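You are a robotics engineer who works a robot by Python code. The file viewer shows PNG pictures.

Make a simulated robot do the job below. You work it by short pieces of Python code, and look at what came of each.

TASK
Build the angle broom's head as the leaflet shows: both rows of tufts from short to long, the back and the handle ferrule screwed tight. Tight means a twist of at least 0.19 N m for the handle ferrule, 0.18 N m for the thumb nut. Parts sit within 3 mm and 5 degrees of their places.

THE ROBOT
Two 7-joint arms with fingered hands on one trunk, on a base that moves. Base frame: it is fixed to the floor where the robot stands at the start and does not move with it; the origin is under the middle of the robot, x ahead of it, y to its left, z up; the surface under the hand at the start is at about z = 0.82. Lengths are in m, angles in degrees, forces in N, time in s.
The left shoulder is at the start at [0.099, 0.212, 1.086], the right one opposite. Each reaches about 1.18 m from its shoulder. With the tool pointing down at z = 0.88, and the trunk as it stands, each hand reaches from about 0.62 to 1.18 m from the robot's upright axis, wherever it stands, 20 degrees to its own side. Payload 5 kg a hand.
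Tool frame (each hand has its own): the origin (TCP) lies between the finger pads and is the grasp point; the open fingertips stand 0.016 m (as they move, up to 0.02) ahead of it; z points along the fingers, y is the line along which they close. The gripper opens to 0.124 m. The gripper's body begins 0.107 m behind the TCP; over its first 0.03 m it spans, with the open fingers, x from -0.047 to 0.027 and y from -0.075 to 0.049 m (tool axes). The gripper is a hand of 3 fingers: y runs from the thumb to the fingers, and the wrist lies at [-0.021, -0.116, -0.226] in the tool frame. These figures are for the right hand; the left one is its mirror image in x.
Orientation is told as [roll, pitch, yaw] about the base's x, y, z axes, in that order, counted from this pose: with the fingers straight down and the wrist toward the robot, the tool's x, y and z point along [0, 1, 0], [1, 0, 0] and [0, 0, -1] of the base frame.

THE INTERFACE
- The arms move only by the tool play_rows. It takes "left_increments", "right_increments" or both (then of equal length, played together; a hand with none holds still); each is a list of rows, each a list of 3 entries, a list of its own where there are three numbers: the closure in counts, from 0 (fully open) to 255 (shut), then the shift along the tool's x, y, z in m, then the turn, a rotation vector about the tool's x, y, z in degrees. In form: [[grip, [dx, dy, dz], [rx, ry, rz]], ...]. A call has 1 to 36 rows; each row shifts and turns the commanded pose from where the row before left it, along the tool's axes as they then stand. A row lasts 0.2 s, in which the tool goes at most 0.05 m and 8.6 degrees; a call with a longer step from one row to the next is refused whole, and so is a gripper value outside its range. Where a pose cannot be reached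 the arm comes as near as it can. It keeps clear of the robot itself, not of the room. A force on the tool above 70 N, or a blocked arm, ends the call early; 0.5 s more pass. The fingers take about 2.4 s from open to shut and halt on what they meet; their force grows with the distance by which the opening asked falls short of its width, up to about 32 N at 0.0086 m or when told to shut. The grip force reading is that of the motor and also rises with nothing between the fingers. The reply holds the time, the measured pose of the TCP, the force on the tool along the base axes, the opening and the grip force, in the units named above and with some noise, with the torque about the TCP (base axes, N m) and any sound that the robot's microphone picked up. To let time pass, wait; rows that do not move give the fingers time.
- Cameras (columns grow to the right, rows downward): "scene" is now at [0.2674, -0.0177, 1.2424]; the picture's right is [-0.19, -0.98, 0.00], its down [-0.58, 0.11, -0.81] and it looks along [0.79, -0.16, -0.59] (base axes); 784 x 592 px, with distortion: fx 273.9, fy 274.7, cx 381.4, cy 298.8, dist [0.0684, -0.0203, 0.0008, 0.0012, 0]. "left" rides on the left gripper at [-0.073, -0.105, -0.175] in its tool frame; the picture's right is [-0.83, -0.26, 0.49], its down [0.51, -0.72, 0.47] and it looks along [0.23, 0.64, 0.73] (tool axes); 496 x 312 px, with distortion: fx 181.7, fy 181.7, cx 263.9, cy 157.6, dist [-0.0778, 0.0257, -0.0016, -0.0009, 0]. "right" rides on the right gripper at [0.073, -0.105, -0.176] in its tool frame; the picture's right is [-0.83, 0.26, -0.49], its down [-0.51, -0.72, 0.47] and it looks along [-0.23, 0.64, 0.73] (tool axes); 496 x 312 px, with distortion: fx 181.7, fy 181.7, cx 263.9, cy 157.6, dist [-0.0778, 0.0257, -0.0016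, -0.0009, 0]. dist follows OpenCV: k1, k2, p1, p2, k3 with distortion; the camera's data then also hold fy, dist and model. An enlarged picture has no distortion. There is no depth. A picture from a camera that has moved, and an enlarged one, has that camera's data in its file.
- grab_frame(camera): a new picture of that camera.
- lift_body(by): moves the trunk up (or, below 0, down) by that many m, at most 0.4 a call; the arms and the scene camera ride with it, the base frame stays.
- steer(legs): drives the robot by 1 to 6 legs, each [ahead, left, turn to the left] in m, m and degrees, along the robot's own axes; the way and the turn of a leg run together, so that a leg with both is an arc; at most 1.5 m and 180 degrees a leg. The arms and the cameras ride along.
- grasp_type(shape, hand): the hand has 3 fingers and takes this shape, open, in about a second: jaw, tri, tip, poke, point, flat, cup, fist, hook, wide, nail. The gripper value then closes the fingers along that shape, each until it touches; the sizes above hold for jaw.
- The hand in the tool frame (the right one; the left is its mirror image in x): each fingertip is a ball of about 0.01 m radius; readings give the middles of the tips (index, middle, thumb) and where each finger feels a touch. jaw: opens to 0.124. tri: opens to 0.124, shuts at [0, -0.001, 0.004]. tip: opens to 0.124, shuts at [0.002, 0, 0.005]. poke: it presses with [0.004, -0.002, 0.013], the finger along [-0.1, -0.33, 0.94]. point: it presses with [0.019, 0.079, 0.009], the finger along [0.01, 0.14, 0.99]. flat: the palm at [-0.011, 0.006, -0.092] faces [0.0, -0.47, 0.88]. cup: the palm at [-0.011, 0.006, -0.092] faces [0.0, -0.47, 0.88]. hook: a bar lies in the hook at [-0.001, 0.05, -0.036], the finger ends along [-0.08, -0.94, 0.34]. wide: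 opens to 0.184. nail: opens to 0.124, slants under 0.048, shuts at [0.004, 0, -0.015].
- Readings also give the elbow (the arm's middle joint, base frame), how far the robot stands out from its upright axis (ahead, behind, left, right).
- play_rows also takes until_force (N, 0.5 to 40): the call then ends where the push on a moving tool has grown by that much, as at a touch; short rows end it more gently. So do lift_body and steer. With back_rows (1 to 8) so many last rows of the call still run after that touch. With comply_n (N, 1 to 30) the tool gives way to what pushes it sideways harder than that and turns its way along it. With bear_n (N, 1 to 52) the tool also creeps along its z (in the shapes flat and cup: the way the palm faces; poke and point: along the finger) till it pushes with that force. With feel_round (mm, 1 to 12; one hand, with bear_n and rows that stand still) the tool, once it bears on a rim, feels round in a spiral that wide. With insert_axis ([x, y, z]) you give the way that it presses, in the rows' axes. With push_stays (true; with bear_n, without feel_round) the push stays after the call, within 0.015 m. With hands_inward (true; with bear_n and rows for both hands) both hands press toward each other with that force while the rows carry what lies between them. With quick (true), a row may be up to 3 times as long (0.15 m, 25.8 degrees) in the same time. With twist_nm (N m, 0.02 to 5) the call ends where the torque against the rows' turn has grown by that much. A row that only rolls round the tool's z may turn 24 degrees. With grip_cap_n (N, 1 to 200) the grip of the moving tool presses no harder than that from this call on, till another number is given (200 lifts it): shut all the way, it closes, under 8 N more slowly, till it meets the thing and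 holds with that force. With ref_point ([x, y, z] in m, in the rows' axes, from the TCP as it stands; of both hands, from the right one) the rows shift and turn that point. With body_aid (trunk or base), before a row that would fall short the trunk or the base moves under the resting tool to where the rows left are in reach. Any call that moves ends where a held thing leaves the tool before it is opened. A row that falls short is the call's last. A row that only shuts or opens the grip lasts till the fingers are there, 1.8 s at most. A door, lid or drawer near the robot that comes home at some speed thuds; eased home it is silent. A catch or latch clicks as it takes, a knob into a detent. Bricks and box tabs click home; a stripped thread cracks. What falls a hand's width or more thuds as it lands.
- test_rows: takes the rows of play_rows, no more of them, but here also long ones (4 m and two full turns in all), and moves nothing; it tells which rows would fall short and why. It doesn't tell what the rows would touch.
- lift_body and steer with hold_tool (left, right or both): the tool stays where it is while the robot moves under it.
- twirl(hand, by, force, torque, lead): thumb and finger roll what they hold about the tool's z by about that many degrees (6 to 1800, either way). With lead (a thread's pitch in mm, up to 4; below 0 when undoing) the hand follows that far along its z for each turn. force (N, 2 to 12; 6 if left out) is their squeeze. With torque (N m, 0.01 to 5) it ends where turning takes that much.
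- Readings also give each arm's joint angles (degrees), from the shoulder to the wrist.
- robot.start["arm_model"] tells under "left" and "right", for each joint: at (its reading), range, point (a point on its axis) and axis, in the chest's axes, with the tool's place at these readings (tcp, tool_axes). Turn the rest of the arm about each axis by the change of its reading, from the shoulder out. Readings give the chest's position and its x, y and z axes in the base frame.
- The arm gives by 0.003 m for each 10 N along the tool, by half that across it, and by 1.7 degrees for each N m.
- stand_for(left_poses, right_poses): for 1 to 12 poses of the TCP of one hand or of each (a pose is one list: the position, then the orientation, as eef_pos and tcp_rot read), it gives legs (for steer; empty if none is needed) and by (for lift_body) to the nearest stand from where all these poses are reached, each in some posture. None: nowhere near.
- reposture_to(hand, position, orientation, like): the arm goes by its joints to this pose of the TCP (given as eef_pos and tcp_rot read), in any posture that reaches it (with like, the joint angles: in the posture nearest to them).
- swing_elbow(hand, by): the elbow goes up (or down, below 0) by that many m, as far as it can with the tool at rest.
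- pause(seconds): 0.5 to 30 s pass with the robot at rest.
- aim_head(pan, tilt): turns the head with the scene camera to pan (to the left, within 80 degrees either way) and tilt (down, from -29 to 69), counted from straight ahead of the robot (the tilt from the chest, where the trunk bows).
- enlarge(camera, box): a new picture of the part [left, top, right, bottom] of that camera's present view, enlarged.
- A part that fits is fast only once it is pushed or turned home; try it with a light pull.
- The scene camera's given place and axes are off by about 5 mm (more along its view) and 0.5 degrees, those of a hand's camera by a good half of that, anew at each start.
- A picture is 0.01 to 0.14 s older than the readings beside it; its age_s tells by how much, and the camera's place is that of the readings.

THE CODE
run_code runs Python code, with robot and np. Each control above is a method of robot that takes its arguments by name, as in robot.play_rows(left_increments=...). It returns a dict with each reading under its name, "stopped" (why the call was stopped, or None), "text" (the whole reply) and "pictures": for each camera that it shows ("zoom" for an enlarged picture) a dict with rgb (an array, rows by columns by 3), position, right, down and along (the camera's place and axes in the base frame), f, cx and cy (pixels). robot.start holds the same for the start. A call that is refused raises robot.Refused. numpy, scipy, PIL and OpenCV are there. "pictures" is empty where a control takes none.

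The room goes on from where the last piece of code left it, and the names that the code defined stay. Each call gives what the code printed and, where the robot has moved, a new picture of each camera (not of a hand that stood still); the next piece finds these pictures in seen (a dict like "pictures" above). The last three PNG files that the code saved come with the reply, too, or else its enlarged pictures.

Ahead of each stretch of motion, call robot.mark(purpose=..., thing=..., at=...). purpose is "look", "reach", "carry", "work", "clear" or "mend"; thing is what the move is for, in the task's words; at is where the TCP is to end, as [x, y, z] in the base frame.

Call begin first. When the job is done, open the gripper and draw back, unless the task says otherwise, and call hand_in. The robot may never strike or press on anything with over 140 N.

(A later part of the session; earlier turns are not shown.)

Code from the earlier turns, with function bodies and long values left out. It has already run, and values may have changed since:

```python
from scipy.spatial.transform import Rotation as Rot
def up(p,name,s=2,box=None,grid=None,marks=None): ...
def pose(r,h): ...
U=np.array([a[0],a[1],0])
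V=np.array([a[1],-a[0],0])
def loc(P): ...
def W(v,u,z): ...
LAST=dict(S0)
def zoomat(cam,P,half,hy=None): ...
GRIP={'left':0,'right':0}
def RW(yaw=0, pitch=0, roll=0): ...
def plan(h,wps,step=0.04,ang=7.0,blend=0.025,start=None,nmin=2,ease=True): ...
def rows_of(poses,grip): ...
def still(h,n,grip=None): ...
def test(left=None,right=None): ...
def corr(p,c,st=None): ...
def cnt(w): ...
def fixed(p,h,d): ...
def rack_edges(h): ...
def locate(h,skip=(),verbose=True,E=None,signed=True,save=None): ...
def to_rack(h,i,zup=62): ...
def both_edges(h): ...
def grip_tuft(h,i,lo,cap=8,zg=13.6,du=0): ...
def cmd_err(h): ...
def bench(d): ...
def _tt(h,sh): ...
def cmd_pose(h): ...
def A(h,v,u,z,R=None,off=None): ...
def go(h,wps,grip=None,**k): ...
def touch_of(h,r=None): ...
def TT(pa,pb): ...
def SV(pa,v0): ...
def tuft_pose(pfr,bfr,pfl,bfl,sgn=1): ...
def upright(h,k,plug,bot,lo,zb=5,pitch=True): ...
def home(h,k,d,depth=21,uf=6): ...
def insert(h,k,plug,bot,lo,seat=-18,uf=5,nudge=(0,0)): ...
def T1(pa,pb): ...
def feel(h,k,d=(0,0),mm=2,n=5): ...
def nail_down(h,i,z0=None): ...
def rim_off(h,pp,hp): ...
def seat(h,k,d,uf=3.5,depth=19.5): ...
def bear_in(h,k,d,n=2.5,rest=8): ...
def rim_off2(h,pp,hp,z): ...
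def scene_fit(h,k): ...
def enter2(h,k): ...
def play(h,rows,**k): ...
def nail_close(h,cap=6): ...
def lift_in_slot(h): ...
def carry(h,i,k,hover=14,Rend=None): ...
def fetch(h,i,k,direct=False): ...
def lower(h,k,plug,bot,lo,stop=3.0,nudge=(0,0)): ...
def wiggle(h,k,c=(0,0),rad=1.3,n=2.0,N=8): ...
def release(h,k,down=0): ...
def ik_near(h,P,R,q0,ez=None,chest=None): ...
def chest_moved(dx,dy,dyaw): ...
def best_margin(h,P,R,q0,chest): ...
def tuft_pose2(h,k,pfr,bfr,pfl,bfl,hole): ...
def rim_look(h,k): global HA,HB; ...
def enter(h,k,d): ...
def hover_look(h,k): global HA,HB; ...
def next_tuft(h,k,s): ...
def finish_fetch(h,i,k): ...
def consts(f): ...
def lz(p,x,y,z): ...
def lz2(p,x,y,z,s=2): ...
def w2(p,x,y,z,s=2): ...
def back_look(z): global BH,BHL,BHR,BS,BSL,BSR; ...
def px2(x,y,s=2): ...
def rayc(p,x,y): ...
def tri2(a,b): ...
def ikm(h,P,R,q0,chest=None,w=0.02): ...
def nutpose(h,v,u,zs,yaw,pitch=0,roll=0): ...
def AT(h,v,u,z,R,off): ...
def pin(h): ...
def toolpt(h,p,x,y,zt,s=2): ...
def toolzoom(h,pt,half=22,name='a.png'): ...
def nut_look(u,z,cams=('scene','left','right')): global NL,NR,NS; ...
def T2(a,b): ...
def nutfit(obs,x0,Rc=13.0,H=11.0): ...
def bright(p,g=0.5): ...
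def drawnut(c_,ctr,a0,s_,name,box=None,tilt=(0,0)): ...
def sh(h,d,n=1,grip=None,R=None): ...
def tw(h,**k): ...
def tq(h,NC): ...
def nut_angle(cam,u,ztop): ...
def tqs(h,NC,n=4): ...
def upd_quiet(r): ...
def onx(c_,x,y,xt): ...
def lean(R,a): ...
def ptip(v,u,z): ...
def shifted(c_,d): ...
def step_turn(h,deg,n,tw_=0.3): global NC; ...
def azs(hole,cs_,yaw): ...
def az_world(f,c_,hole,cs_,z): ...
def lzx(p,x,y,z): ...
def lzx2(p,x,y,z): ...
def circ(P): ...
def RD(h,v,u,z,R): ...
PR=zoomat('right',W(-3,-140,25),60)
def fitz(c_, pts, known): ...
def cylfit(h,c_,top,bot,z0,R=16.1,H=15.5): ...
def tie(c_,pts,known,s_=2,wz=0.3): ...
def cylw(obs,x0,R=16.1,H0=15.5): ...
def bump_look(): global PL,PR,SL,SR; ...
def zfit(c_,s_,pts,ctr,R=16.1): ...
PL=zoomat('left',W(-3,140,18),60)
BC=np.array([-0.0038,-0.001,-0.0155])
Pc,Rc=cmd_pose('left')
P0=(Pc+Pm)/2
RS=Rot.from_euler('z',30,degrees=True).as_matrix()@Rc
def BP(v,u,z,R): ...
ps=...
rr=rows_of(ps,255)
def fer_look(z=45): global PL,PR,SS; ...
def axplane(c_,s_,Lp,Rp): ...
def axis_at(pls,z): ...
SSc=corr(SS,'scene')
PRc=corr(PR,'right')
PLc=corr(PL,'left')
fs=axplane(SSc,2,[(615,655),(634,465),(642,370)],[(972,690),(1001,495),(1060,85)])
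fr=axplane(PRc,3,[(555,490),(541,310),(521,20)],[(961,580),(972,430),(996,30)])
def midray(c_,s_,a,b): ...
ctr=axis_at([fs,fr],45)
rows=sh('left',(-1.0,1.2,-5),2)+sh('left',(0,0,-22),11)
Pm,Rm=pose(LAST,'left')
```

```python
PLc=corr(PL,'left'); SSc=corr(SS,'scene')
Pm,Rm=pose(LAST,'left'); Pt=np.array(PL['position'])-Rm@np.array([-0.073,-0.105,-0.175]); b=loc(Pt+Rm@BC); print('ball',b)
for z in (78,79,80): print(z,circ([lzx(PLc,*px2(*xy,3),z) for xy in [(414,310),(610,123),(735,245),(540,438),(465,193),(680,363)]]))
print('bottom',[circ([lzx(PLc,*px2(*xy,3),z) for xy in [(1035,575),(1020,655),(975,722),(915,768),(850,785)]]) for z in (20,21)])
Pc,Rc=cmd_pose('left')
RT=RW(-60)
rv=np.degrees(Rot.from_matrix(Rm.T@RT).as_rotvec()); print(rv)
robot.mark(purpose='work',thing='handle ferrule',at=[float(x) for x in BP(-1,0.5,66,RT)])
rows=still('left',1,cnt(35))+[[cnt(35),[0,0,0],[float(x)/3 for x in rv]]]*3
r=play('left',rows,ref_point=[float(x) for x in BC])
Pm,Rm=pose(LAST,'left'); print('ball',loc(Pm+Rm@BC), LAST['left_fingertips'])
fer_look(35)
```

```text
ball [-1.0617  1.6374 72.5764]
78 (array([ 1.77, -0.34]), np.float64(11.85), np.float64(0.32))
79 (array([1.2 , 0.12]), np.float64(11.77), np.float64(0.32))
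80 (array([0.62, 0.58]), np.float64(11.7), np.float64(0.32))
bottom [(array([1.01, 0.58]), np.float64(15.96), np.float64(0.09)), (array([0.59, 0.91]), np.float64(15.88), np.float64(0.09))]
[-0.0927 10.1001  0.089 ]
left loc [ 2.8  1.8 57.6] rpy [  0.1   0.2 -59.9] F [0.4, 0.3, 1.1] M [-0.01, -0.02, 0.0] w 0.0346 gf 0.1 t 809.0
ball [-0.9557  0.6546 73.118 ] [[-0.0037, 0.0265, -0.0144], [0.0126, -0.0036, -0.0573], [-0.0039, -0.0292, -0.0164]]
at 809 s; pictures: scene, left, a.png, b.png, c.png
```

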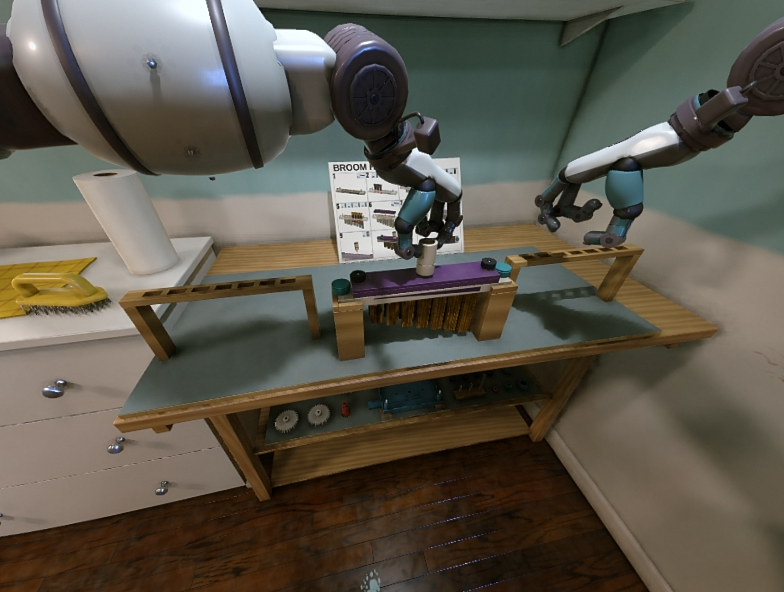

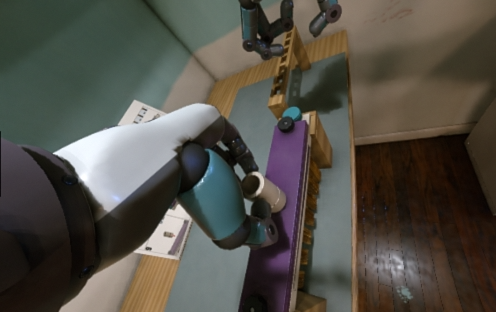

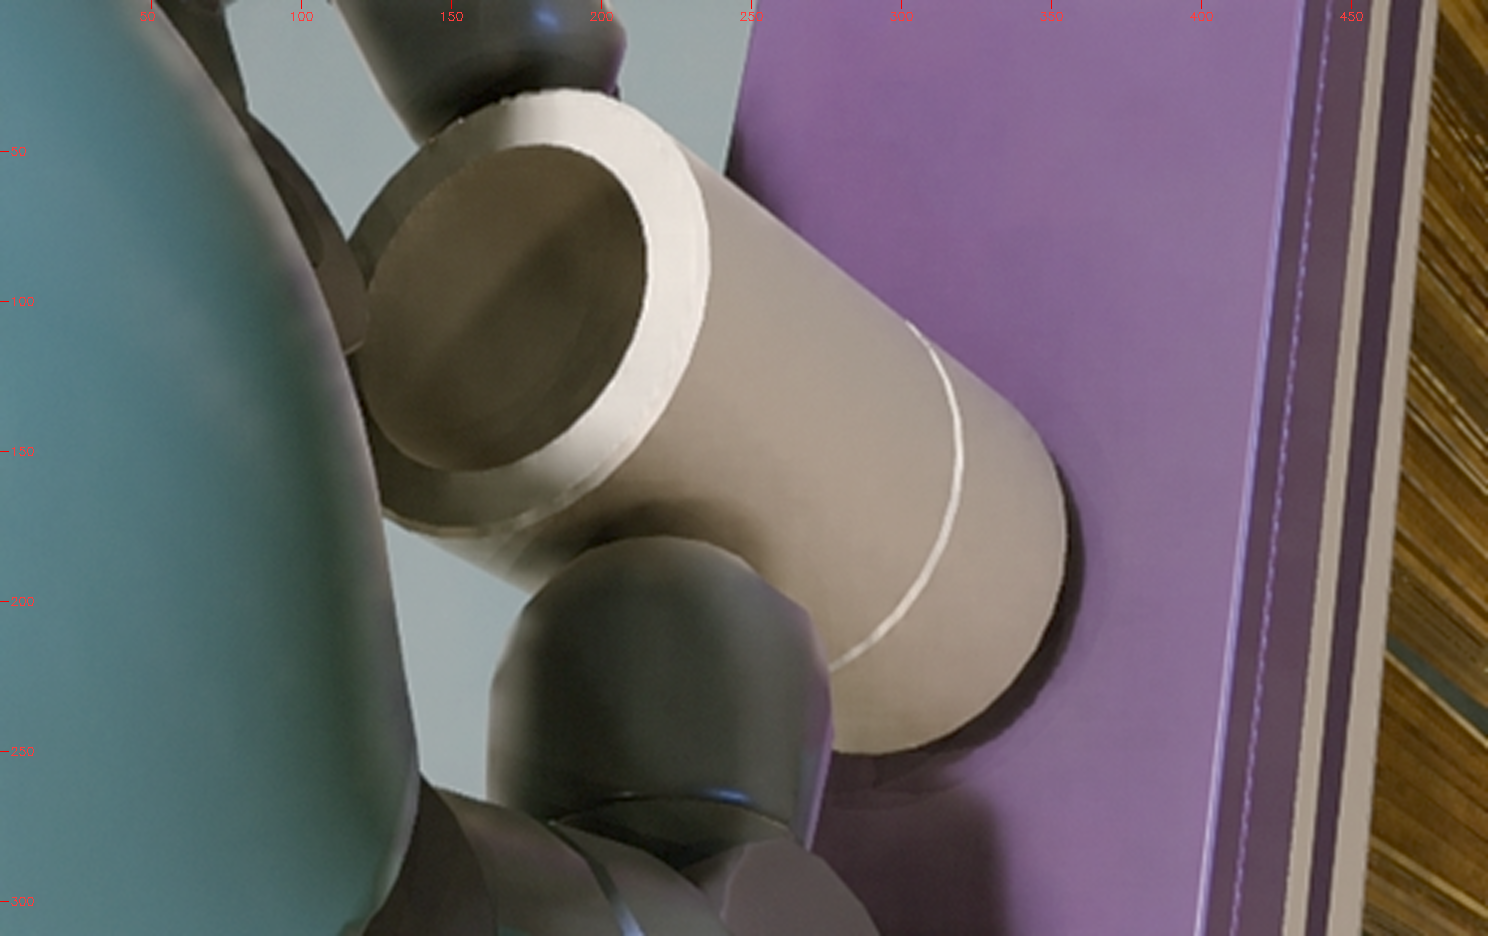

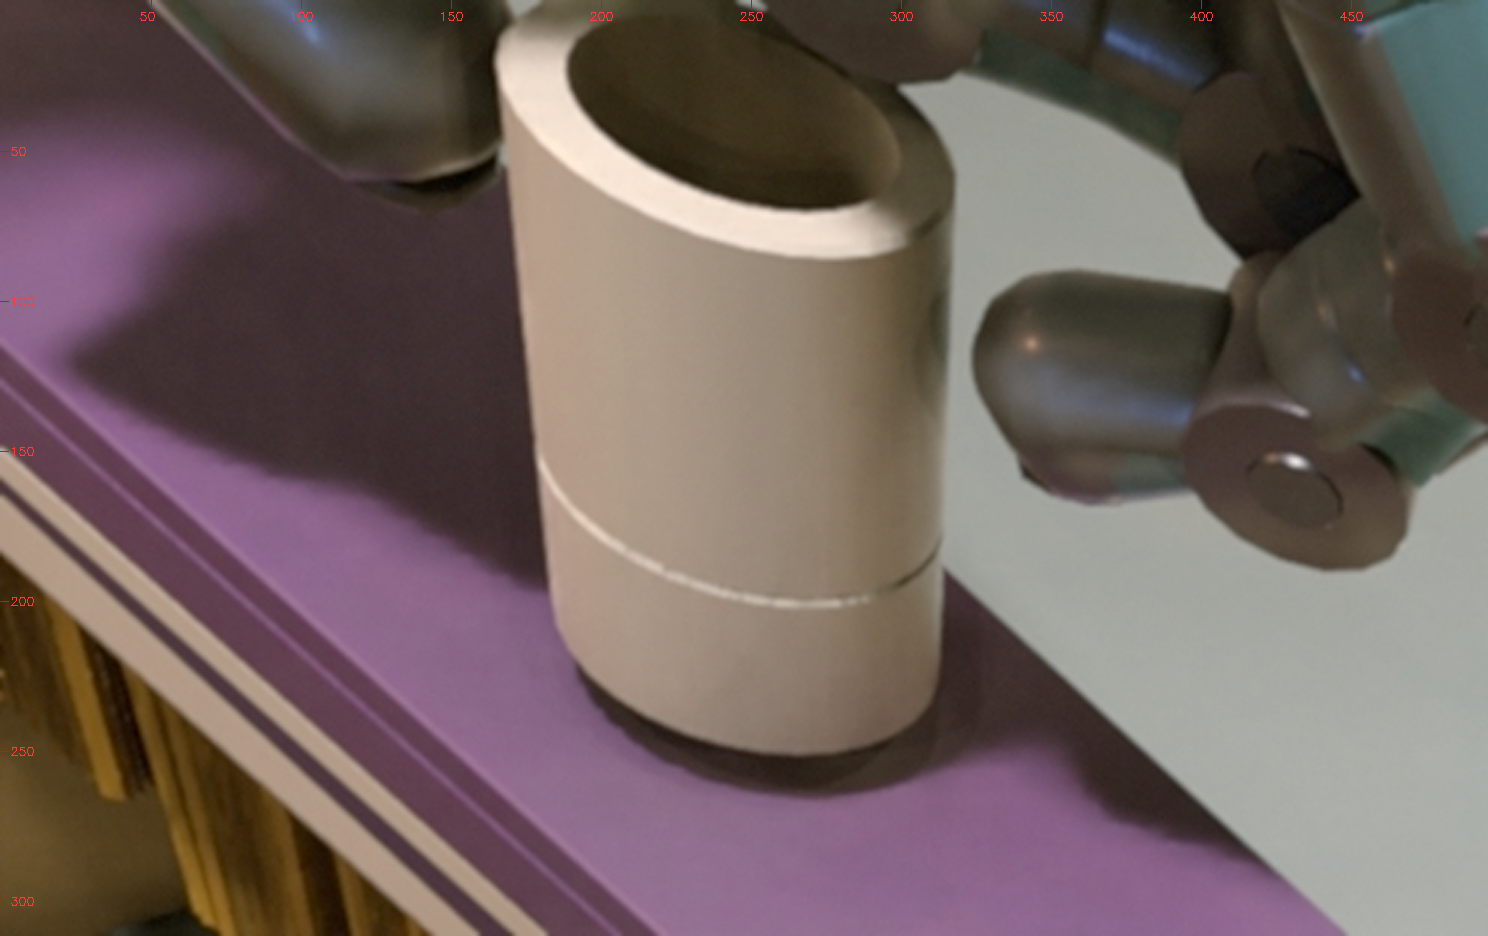

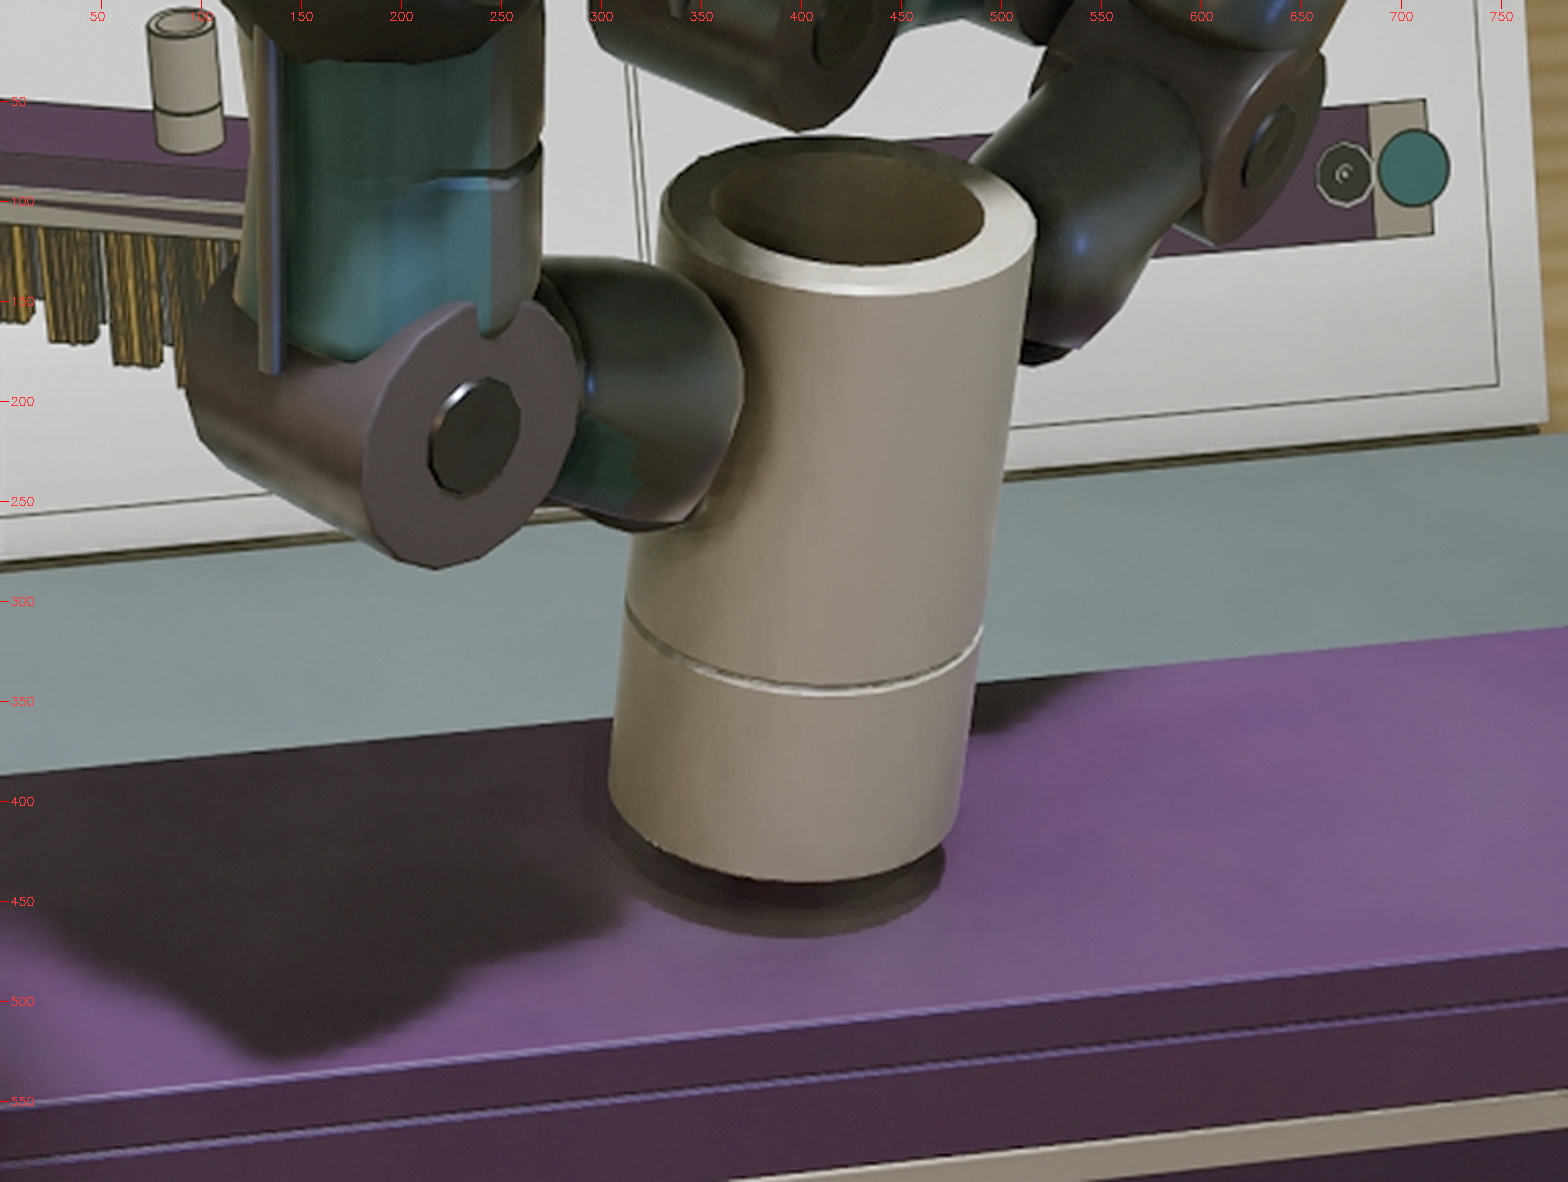

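```python
def fcent(PL,bore,bot,zs=(79,80,81)):
    PLc=corr(PL,'left'); Pm,Rm=pose(LAST,'left'); Pt=np.array(PL['position'])-Rm@np.array([-0.073,-0.105,-0.175]); b=loc(Pt+Rm@BC); print('ball',np.round(b,1))
    for z in zs:
        c_=circ([lzx(PLc,*px2(*xy,3),z) for xy in bore]); c2=circ([lzx(PLc,*px2(*xy,3),z-58.5) for xy in bot])
        d=c_[0]-b[:2]; d2=c2[0]-b[:2]
        print(z,'bore r',c_[1],'off',np.round(d,1),'tool',np.round(Rm.T@(d[0]*V+d[1]*U),1)[:2],'bottom r',c2[1],np.round(d2,1),np.round(Rm.T@(d2[0]*V+d2[1]*U),1)[:2])
fcent(PL,[(365,330),(545,144),(648,270),(470,470),(425,193),(600,395)],[(1066,530),(1048,620),(1000,695),(935,742),(860,754),(1045,445)])
```

```text
ball [-2.5 -0.2 73.8]
79 bore r 11.88 off [ 3.9 -0.5] tool [3.2 2.4] bottom r 16.47 [ 4.2 -0.2] [3.5 2.3]
80 bore r 11.8 off [ 3.2 -0.1] tool [2.7 1.6] bottom r 16.4 [3.6 0.1] [3.2 1.7]
81 bore r 11.72 off [2.4 0.3] tool [2.2 0.9] bottom r 16.32 [3.  0.4] [2.8 1.2]
at 809 s; pictures: none, as the robot has not moved
```

```python
r=play('left',[[cnt(35),[0.0007,0.0001,0.0015],[0,0,0]]]*2)
r=tw('left',by=720,force=6,lead=1.5)
Pm,Rm=pose(LAST,'left'); print('ball',loc(Pm+Rm@BC))
fer_look(35)
```

```text
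left loc [ 4.1  3.  54. ] rpy [  0.1   0.2 -59.9] F [1.2, -1.0, 1.2] M [0.04, -0.03, -0.03] w 0.0346 gf 0.1 t 809.7
  > left_touch: [-, [0.0084, 0.0014, -0.0271], -]
left loc [ 5.2  4.2 50.6] rpy [  0.1   0.2 -59.9] F [-0.2, -0.4, -0.4] M [-0.01, -0.01, 0.0] w 0.0335 gf 0.1 t 857.6
fingers rolled: 720.0
strokes: 23
None [[-0.006, 0.0273, -0.0139], [0.0133, -0.0034, -0.0567], [-0.0012, -0.0281, -0.0155]]
ball [ 1.4479  3.0882 66.118 ]
at 858 s; pictures: scene, left, a.png, b.png, c.png
```

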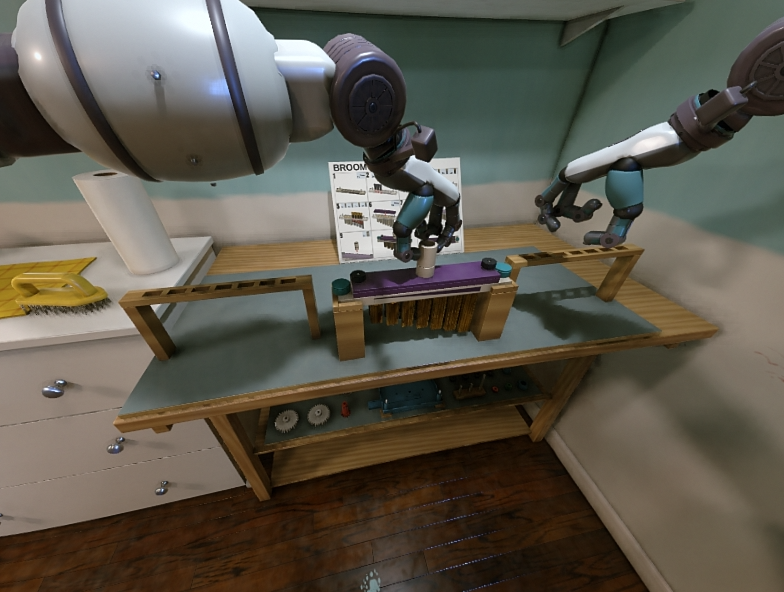

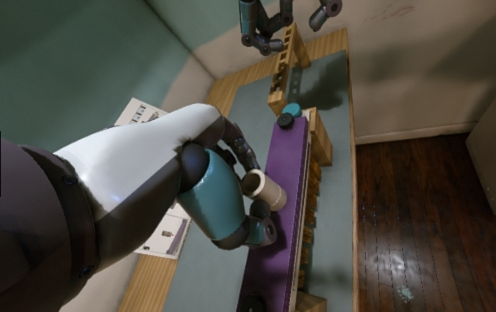

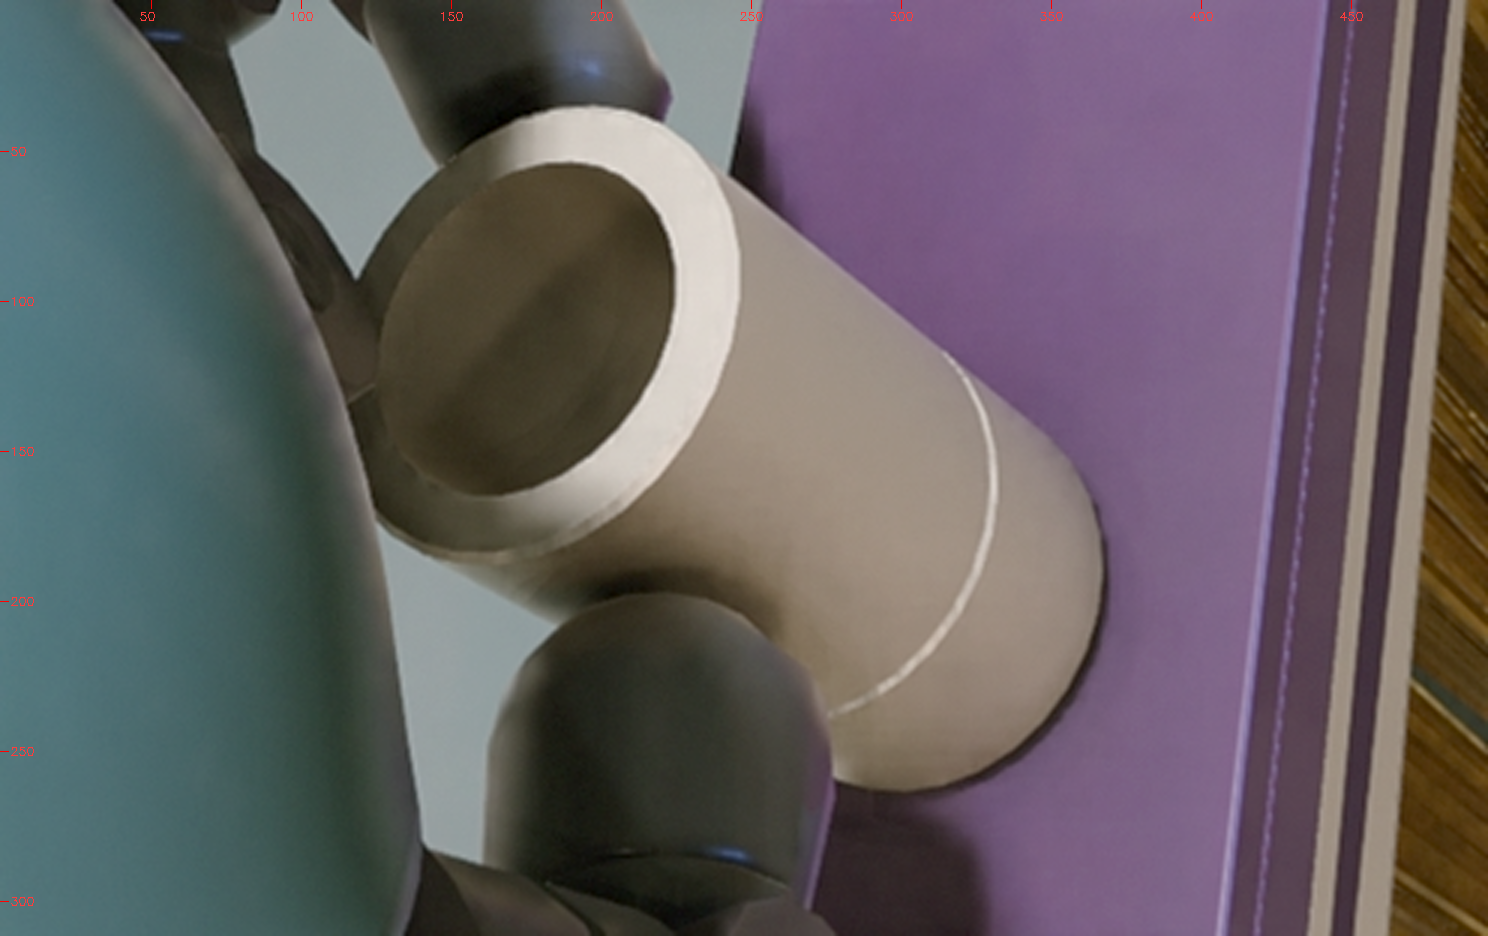

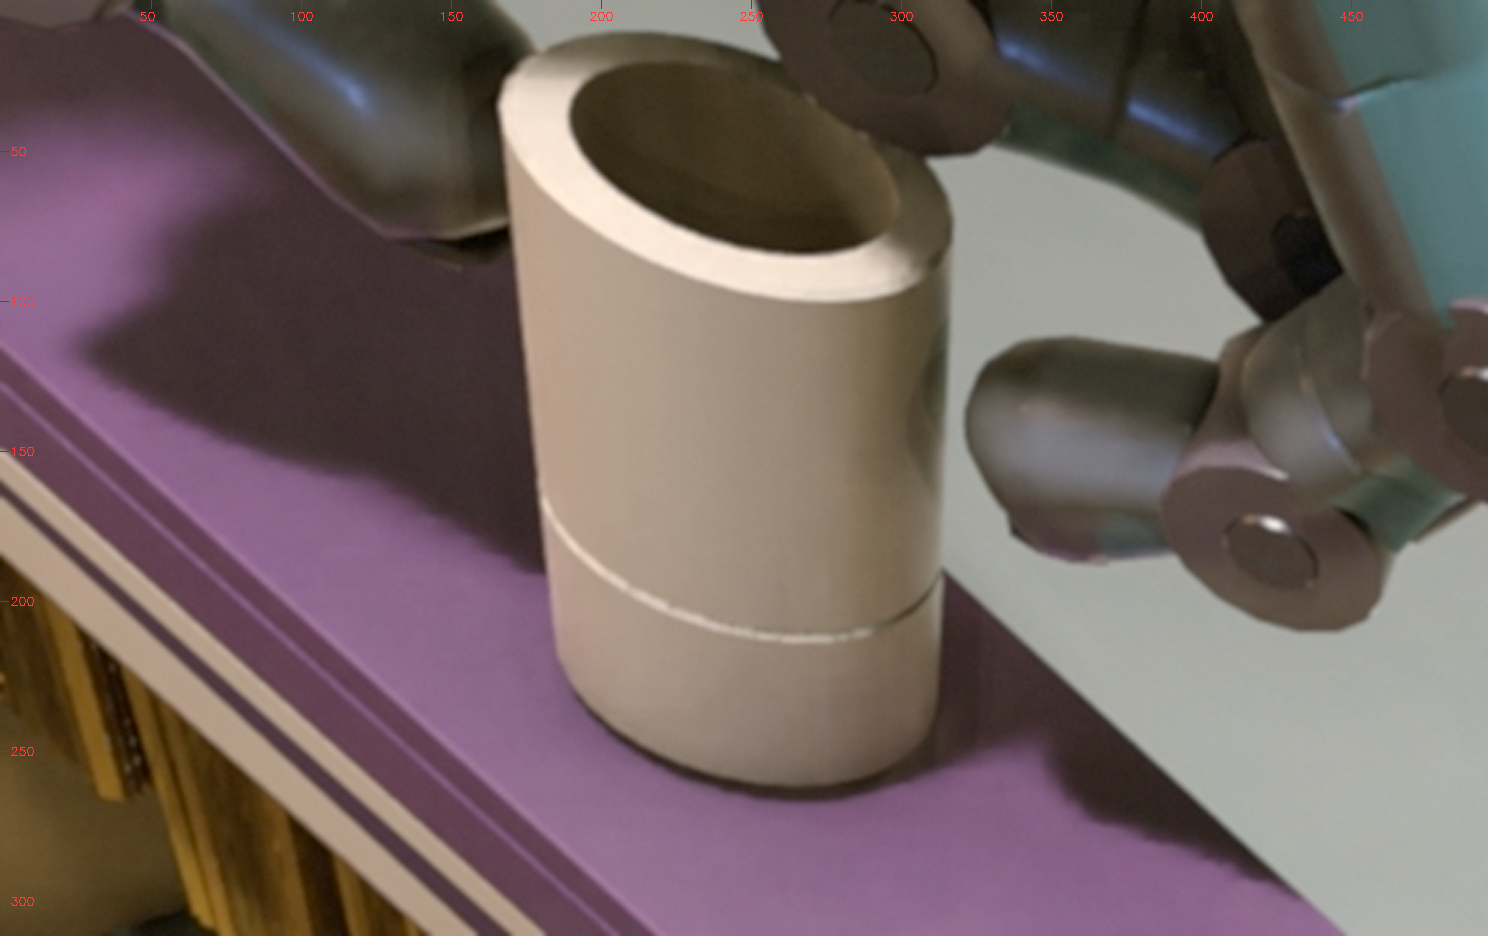

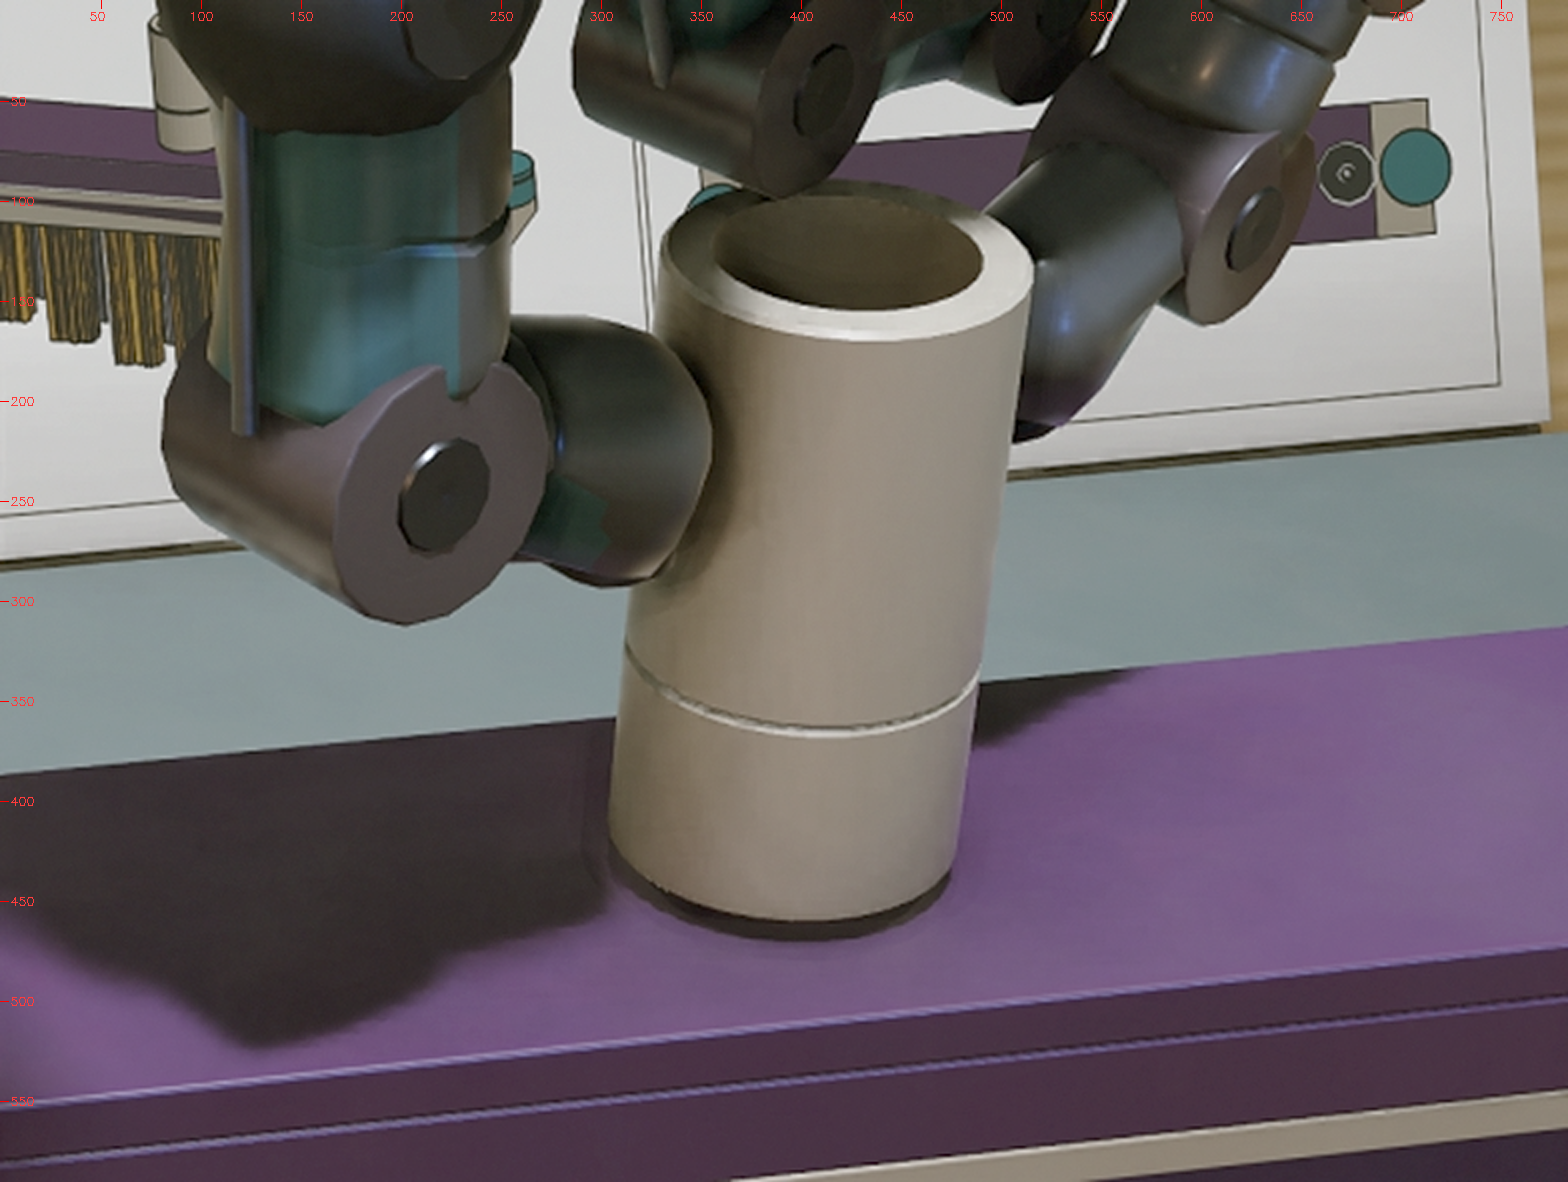

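```python
def fgap(SS,PR,sL,sR,sF,rL,rR,rF,edge):
    SSc=corr(SS,'scene'); PRc=corr(PR,'right')
    ctr=axis_at([midray(SSc,2,sL,sR),midray(PRc,3,rL,rR)],18)
    def zz(c_,s_,xy):
        zs=np.arange(10,28,0.02); e=[abs(np.linalg.norm(lzx(c_,*px2(*xy,s_),z)[:2]-ctr)-15.7) for z in zs]; return round(zs[int(np.argmin(e))],2)
    print('ctr',np.round(ctr,1),'z scene',[zz(SSc,2,p) for p in sF],'z right',[zz(PRc,3,p) for p in rF],'edge',[lz(SSc,*px2(*p),16) for p in edge])
fgap(SS,PR,(609,820),(956,855),[(800,920)],(556,650),(938,705),[(790,785)],[(800,1021),(800,698)])
print('shadow'); fgap(SS,PR,(609,820),(956,855),[(800,940)],(556,650),(938,705),[(790,799)],[])
```

```text
ctr [-0.8 -0.1] z scene [np.float64(19.56)] z right [np.float64(20.0)] edge [array([-26.9,   6.5,  16. ]), array([ 28.5, -12. ,  16. ])]
shadow
ctr [-0.8 -0.1] z scene [np.float64(17.44)] z right [np.float64(18.06)] edge []
at 858 s; pictures: none, as the robot has not moved
```

```python
r=play('left',[[GRIP['left'],[-0.0003,0,-0.0017],[0,0,0]]])
r=tw('left',by=375,force=6,lead=1.5)
Pm,Rm=pose(LAST,'left'); print('ball',loc(Pm+Rm@BC))
fer_look(35)
```

```text
left loc [ 4.1  3.3 52.7] rpy [  0.1   0.3 -59.9] F [0.4, -0.9, 0.8] M [0.02, -0.03, -0.01] w 0.0349 gf 0.1 t 858.3
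left loc [ 3.9  2.9 52.9] rpy [  0.1   0.1 -60.3] F [0.0, -0.2, 0.6] M [0.02, 0.01, -0.01] w 0.0343 gf 0.0 t 886.5
fingers rolled: 373.0
strokes: 13
None [[-0.0063, 0.0272, -0.0154], [0.0129, -0.0039, -0.0607], [-0.0017, -0.0278, -0.0163]]
ball [ 0.0829  1.8522 68.4164]
at 887 s; pictures: scene, a.png, b.png, c.png
```

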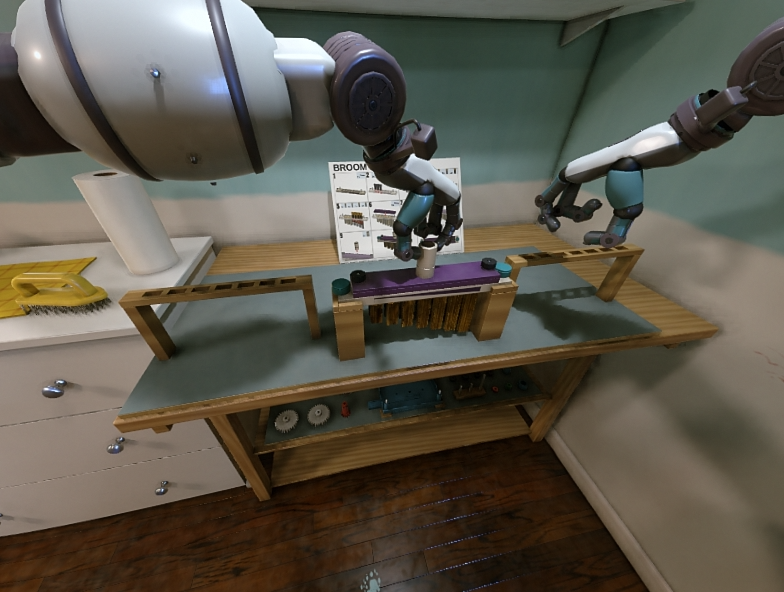

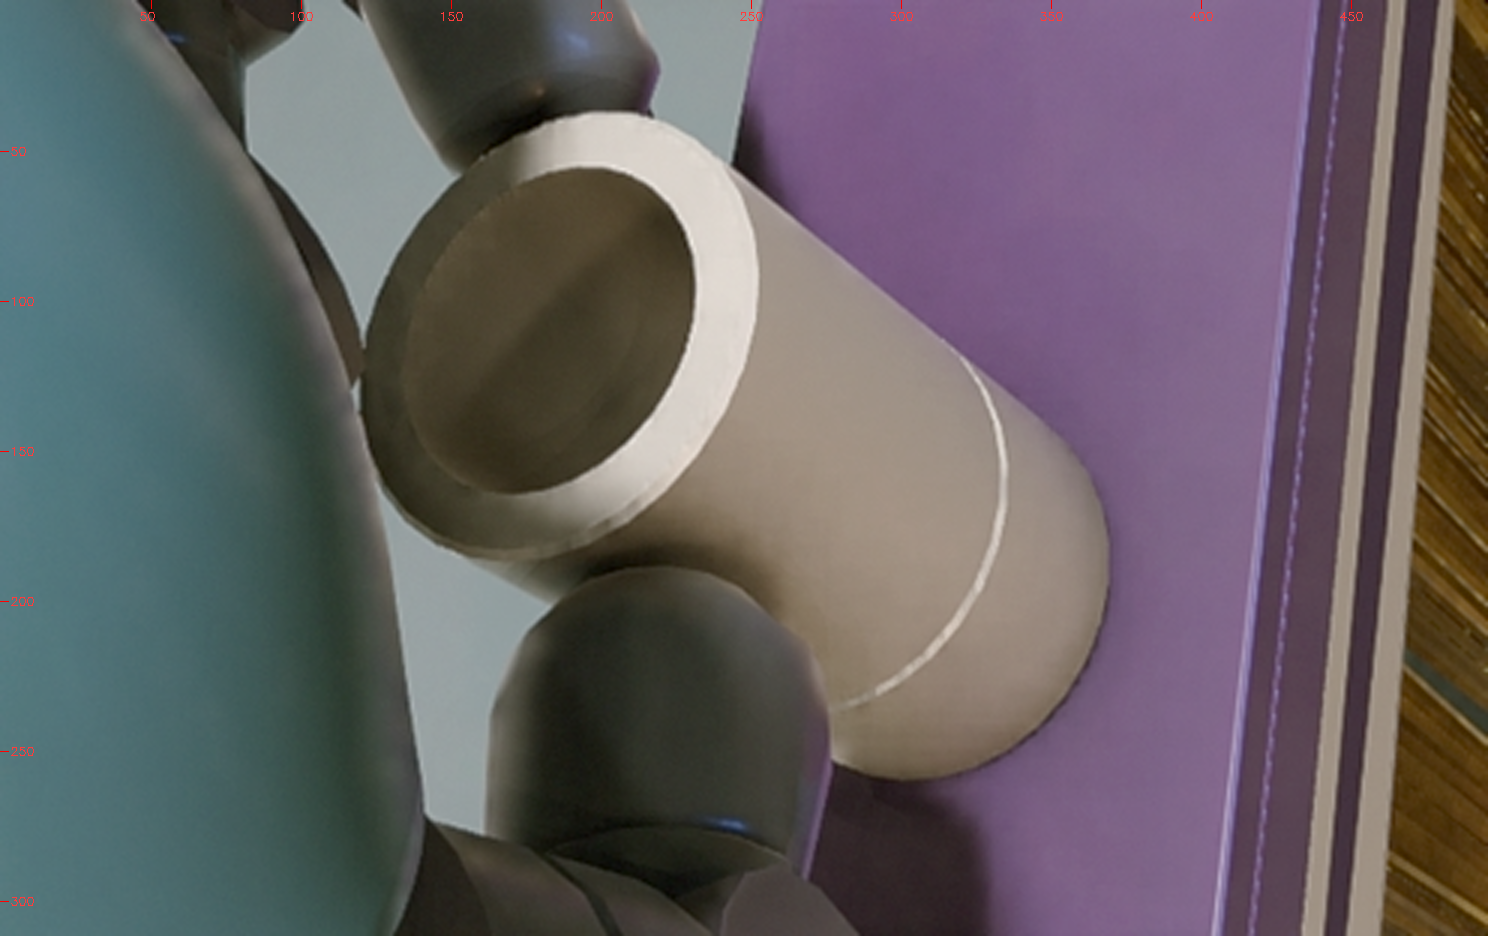

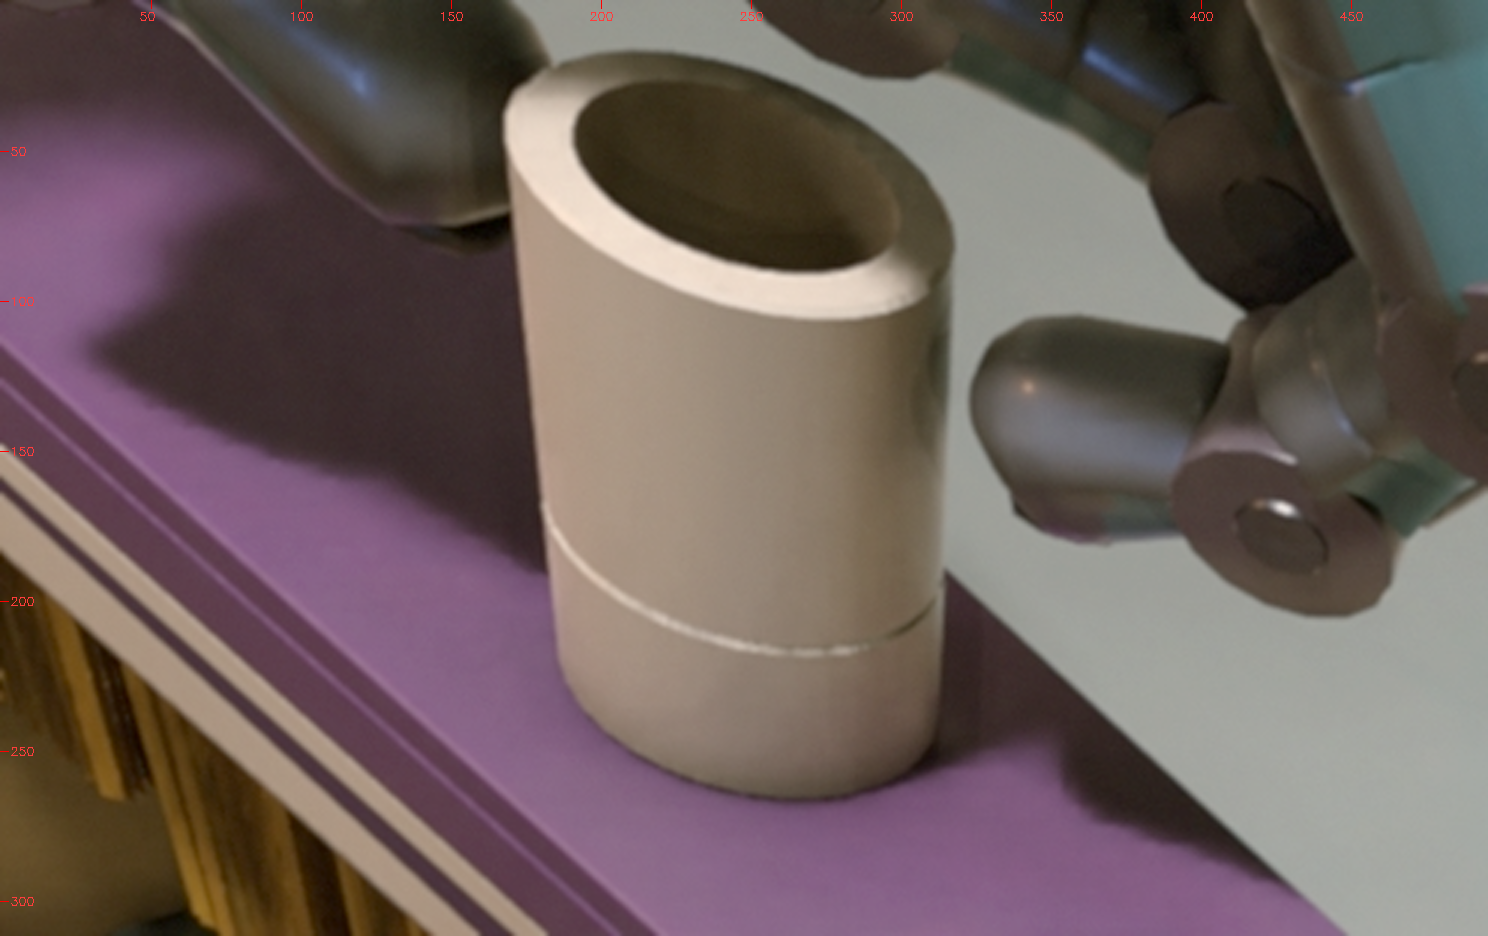

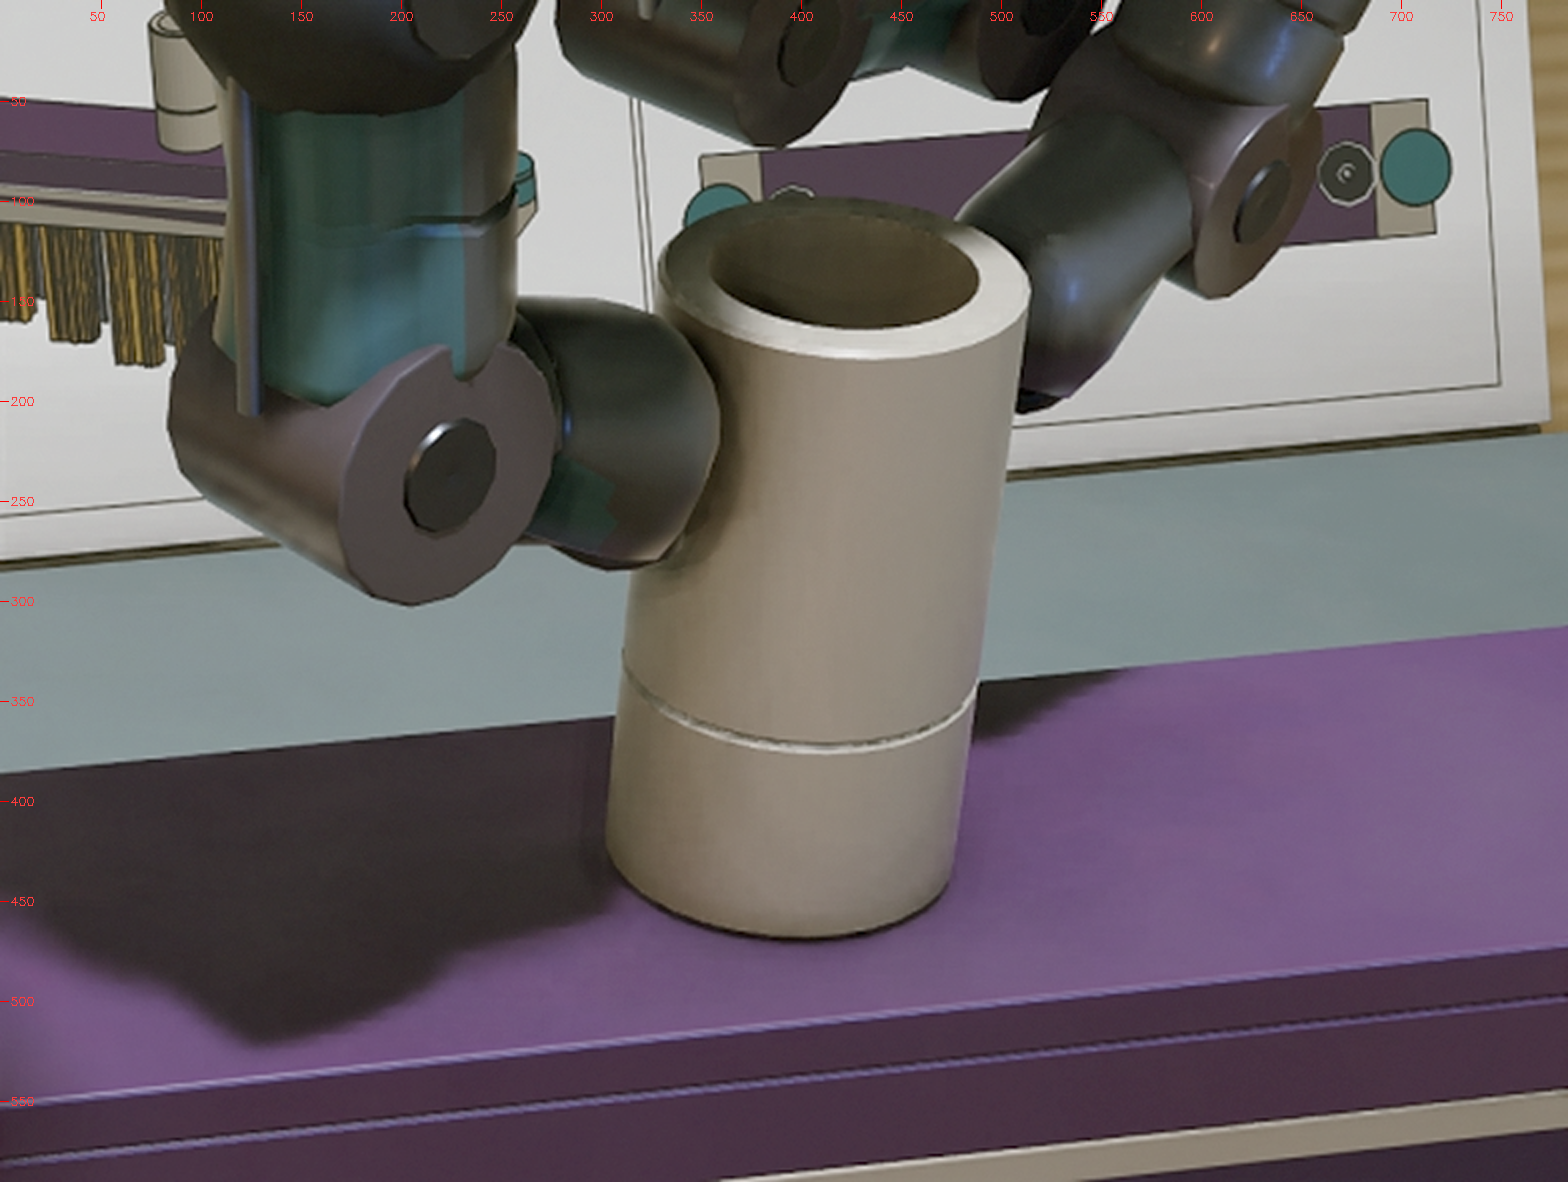

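```python
NC=[-0.0035,-0.001,0.0]
r=play('left',[[GRIP['left'],[0,0,0.0008],[0,0,-13.0]]]*3,ref_point=NC)
r=play('left',still('left',2,255),grip_cap_n=30)
print(LAST['left_touch'],LAST['left_fingertips'],'tq',tq('left',NC))
fer_look(35)
```

```text
left loc [ 2.4  3.7 50.2] rpy [ -0.3  -0.4 -21. ] F [-0.6, -0.8, -0.9] M [0.02, -0.01, 0.03] w 0.0349 gf 0.1 t 887.6
  > left_touch: [-, -, [-0.0043, -0.018, -0.0158]]
left loc [ 2.3  7.6 50. ] rpy [ -0.1  -0.5 -20.9] F [-0.9, 4.5, -0.4] M [-0.08, -0.07, 0.16] w 0.0237 gf 29.4 t 889.1
  > left_mean force: [-0.22, 1.36, -0.28]
  > left_touch: [[-0.0089, 0.0139, -0.0118], -, [-0.0066, -0.0178, -0.0145]]
[[-0.0089, 0.0139, -0.0118], None, [-0.0066, -0.0178, -0.0145]] [[-0.0063, 0.0208, -0.0149], [0.0126, -0.0047, -0.0665], [-0.0024, -0.0255, -0.0163]] tq 0.1737923692260242
at 889 s; pictures: scene, left, a.png, b.png, c.png
```

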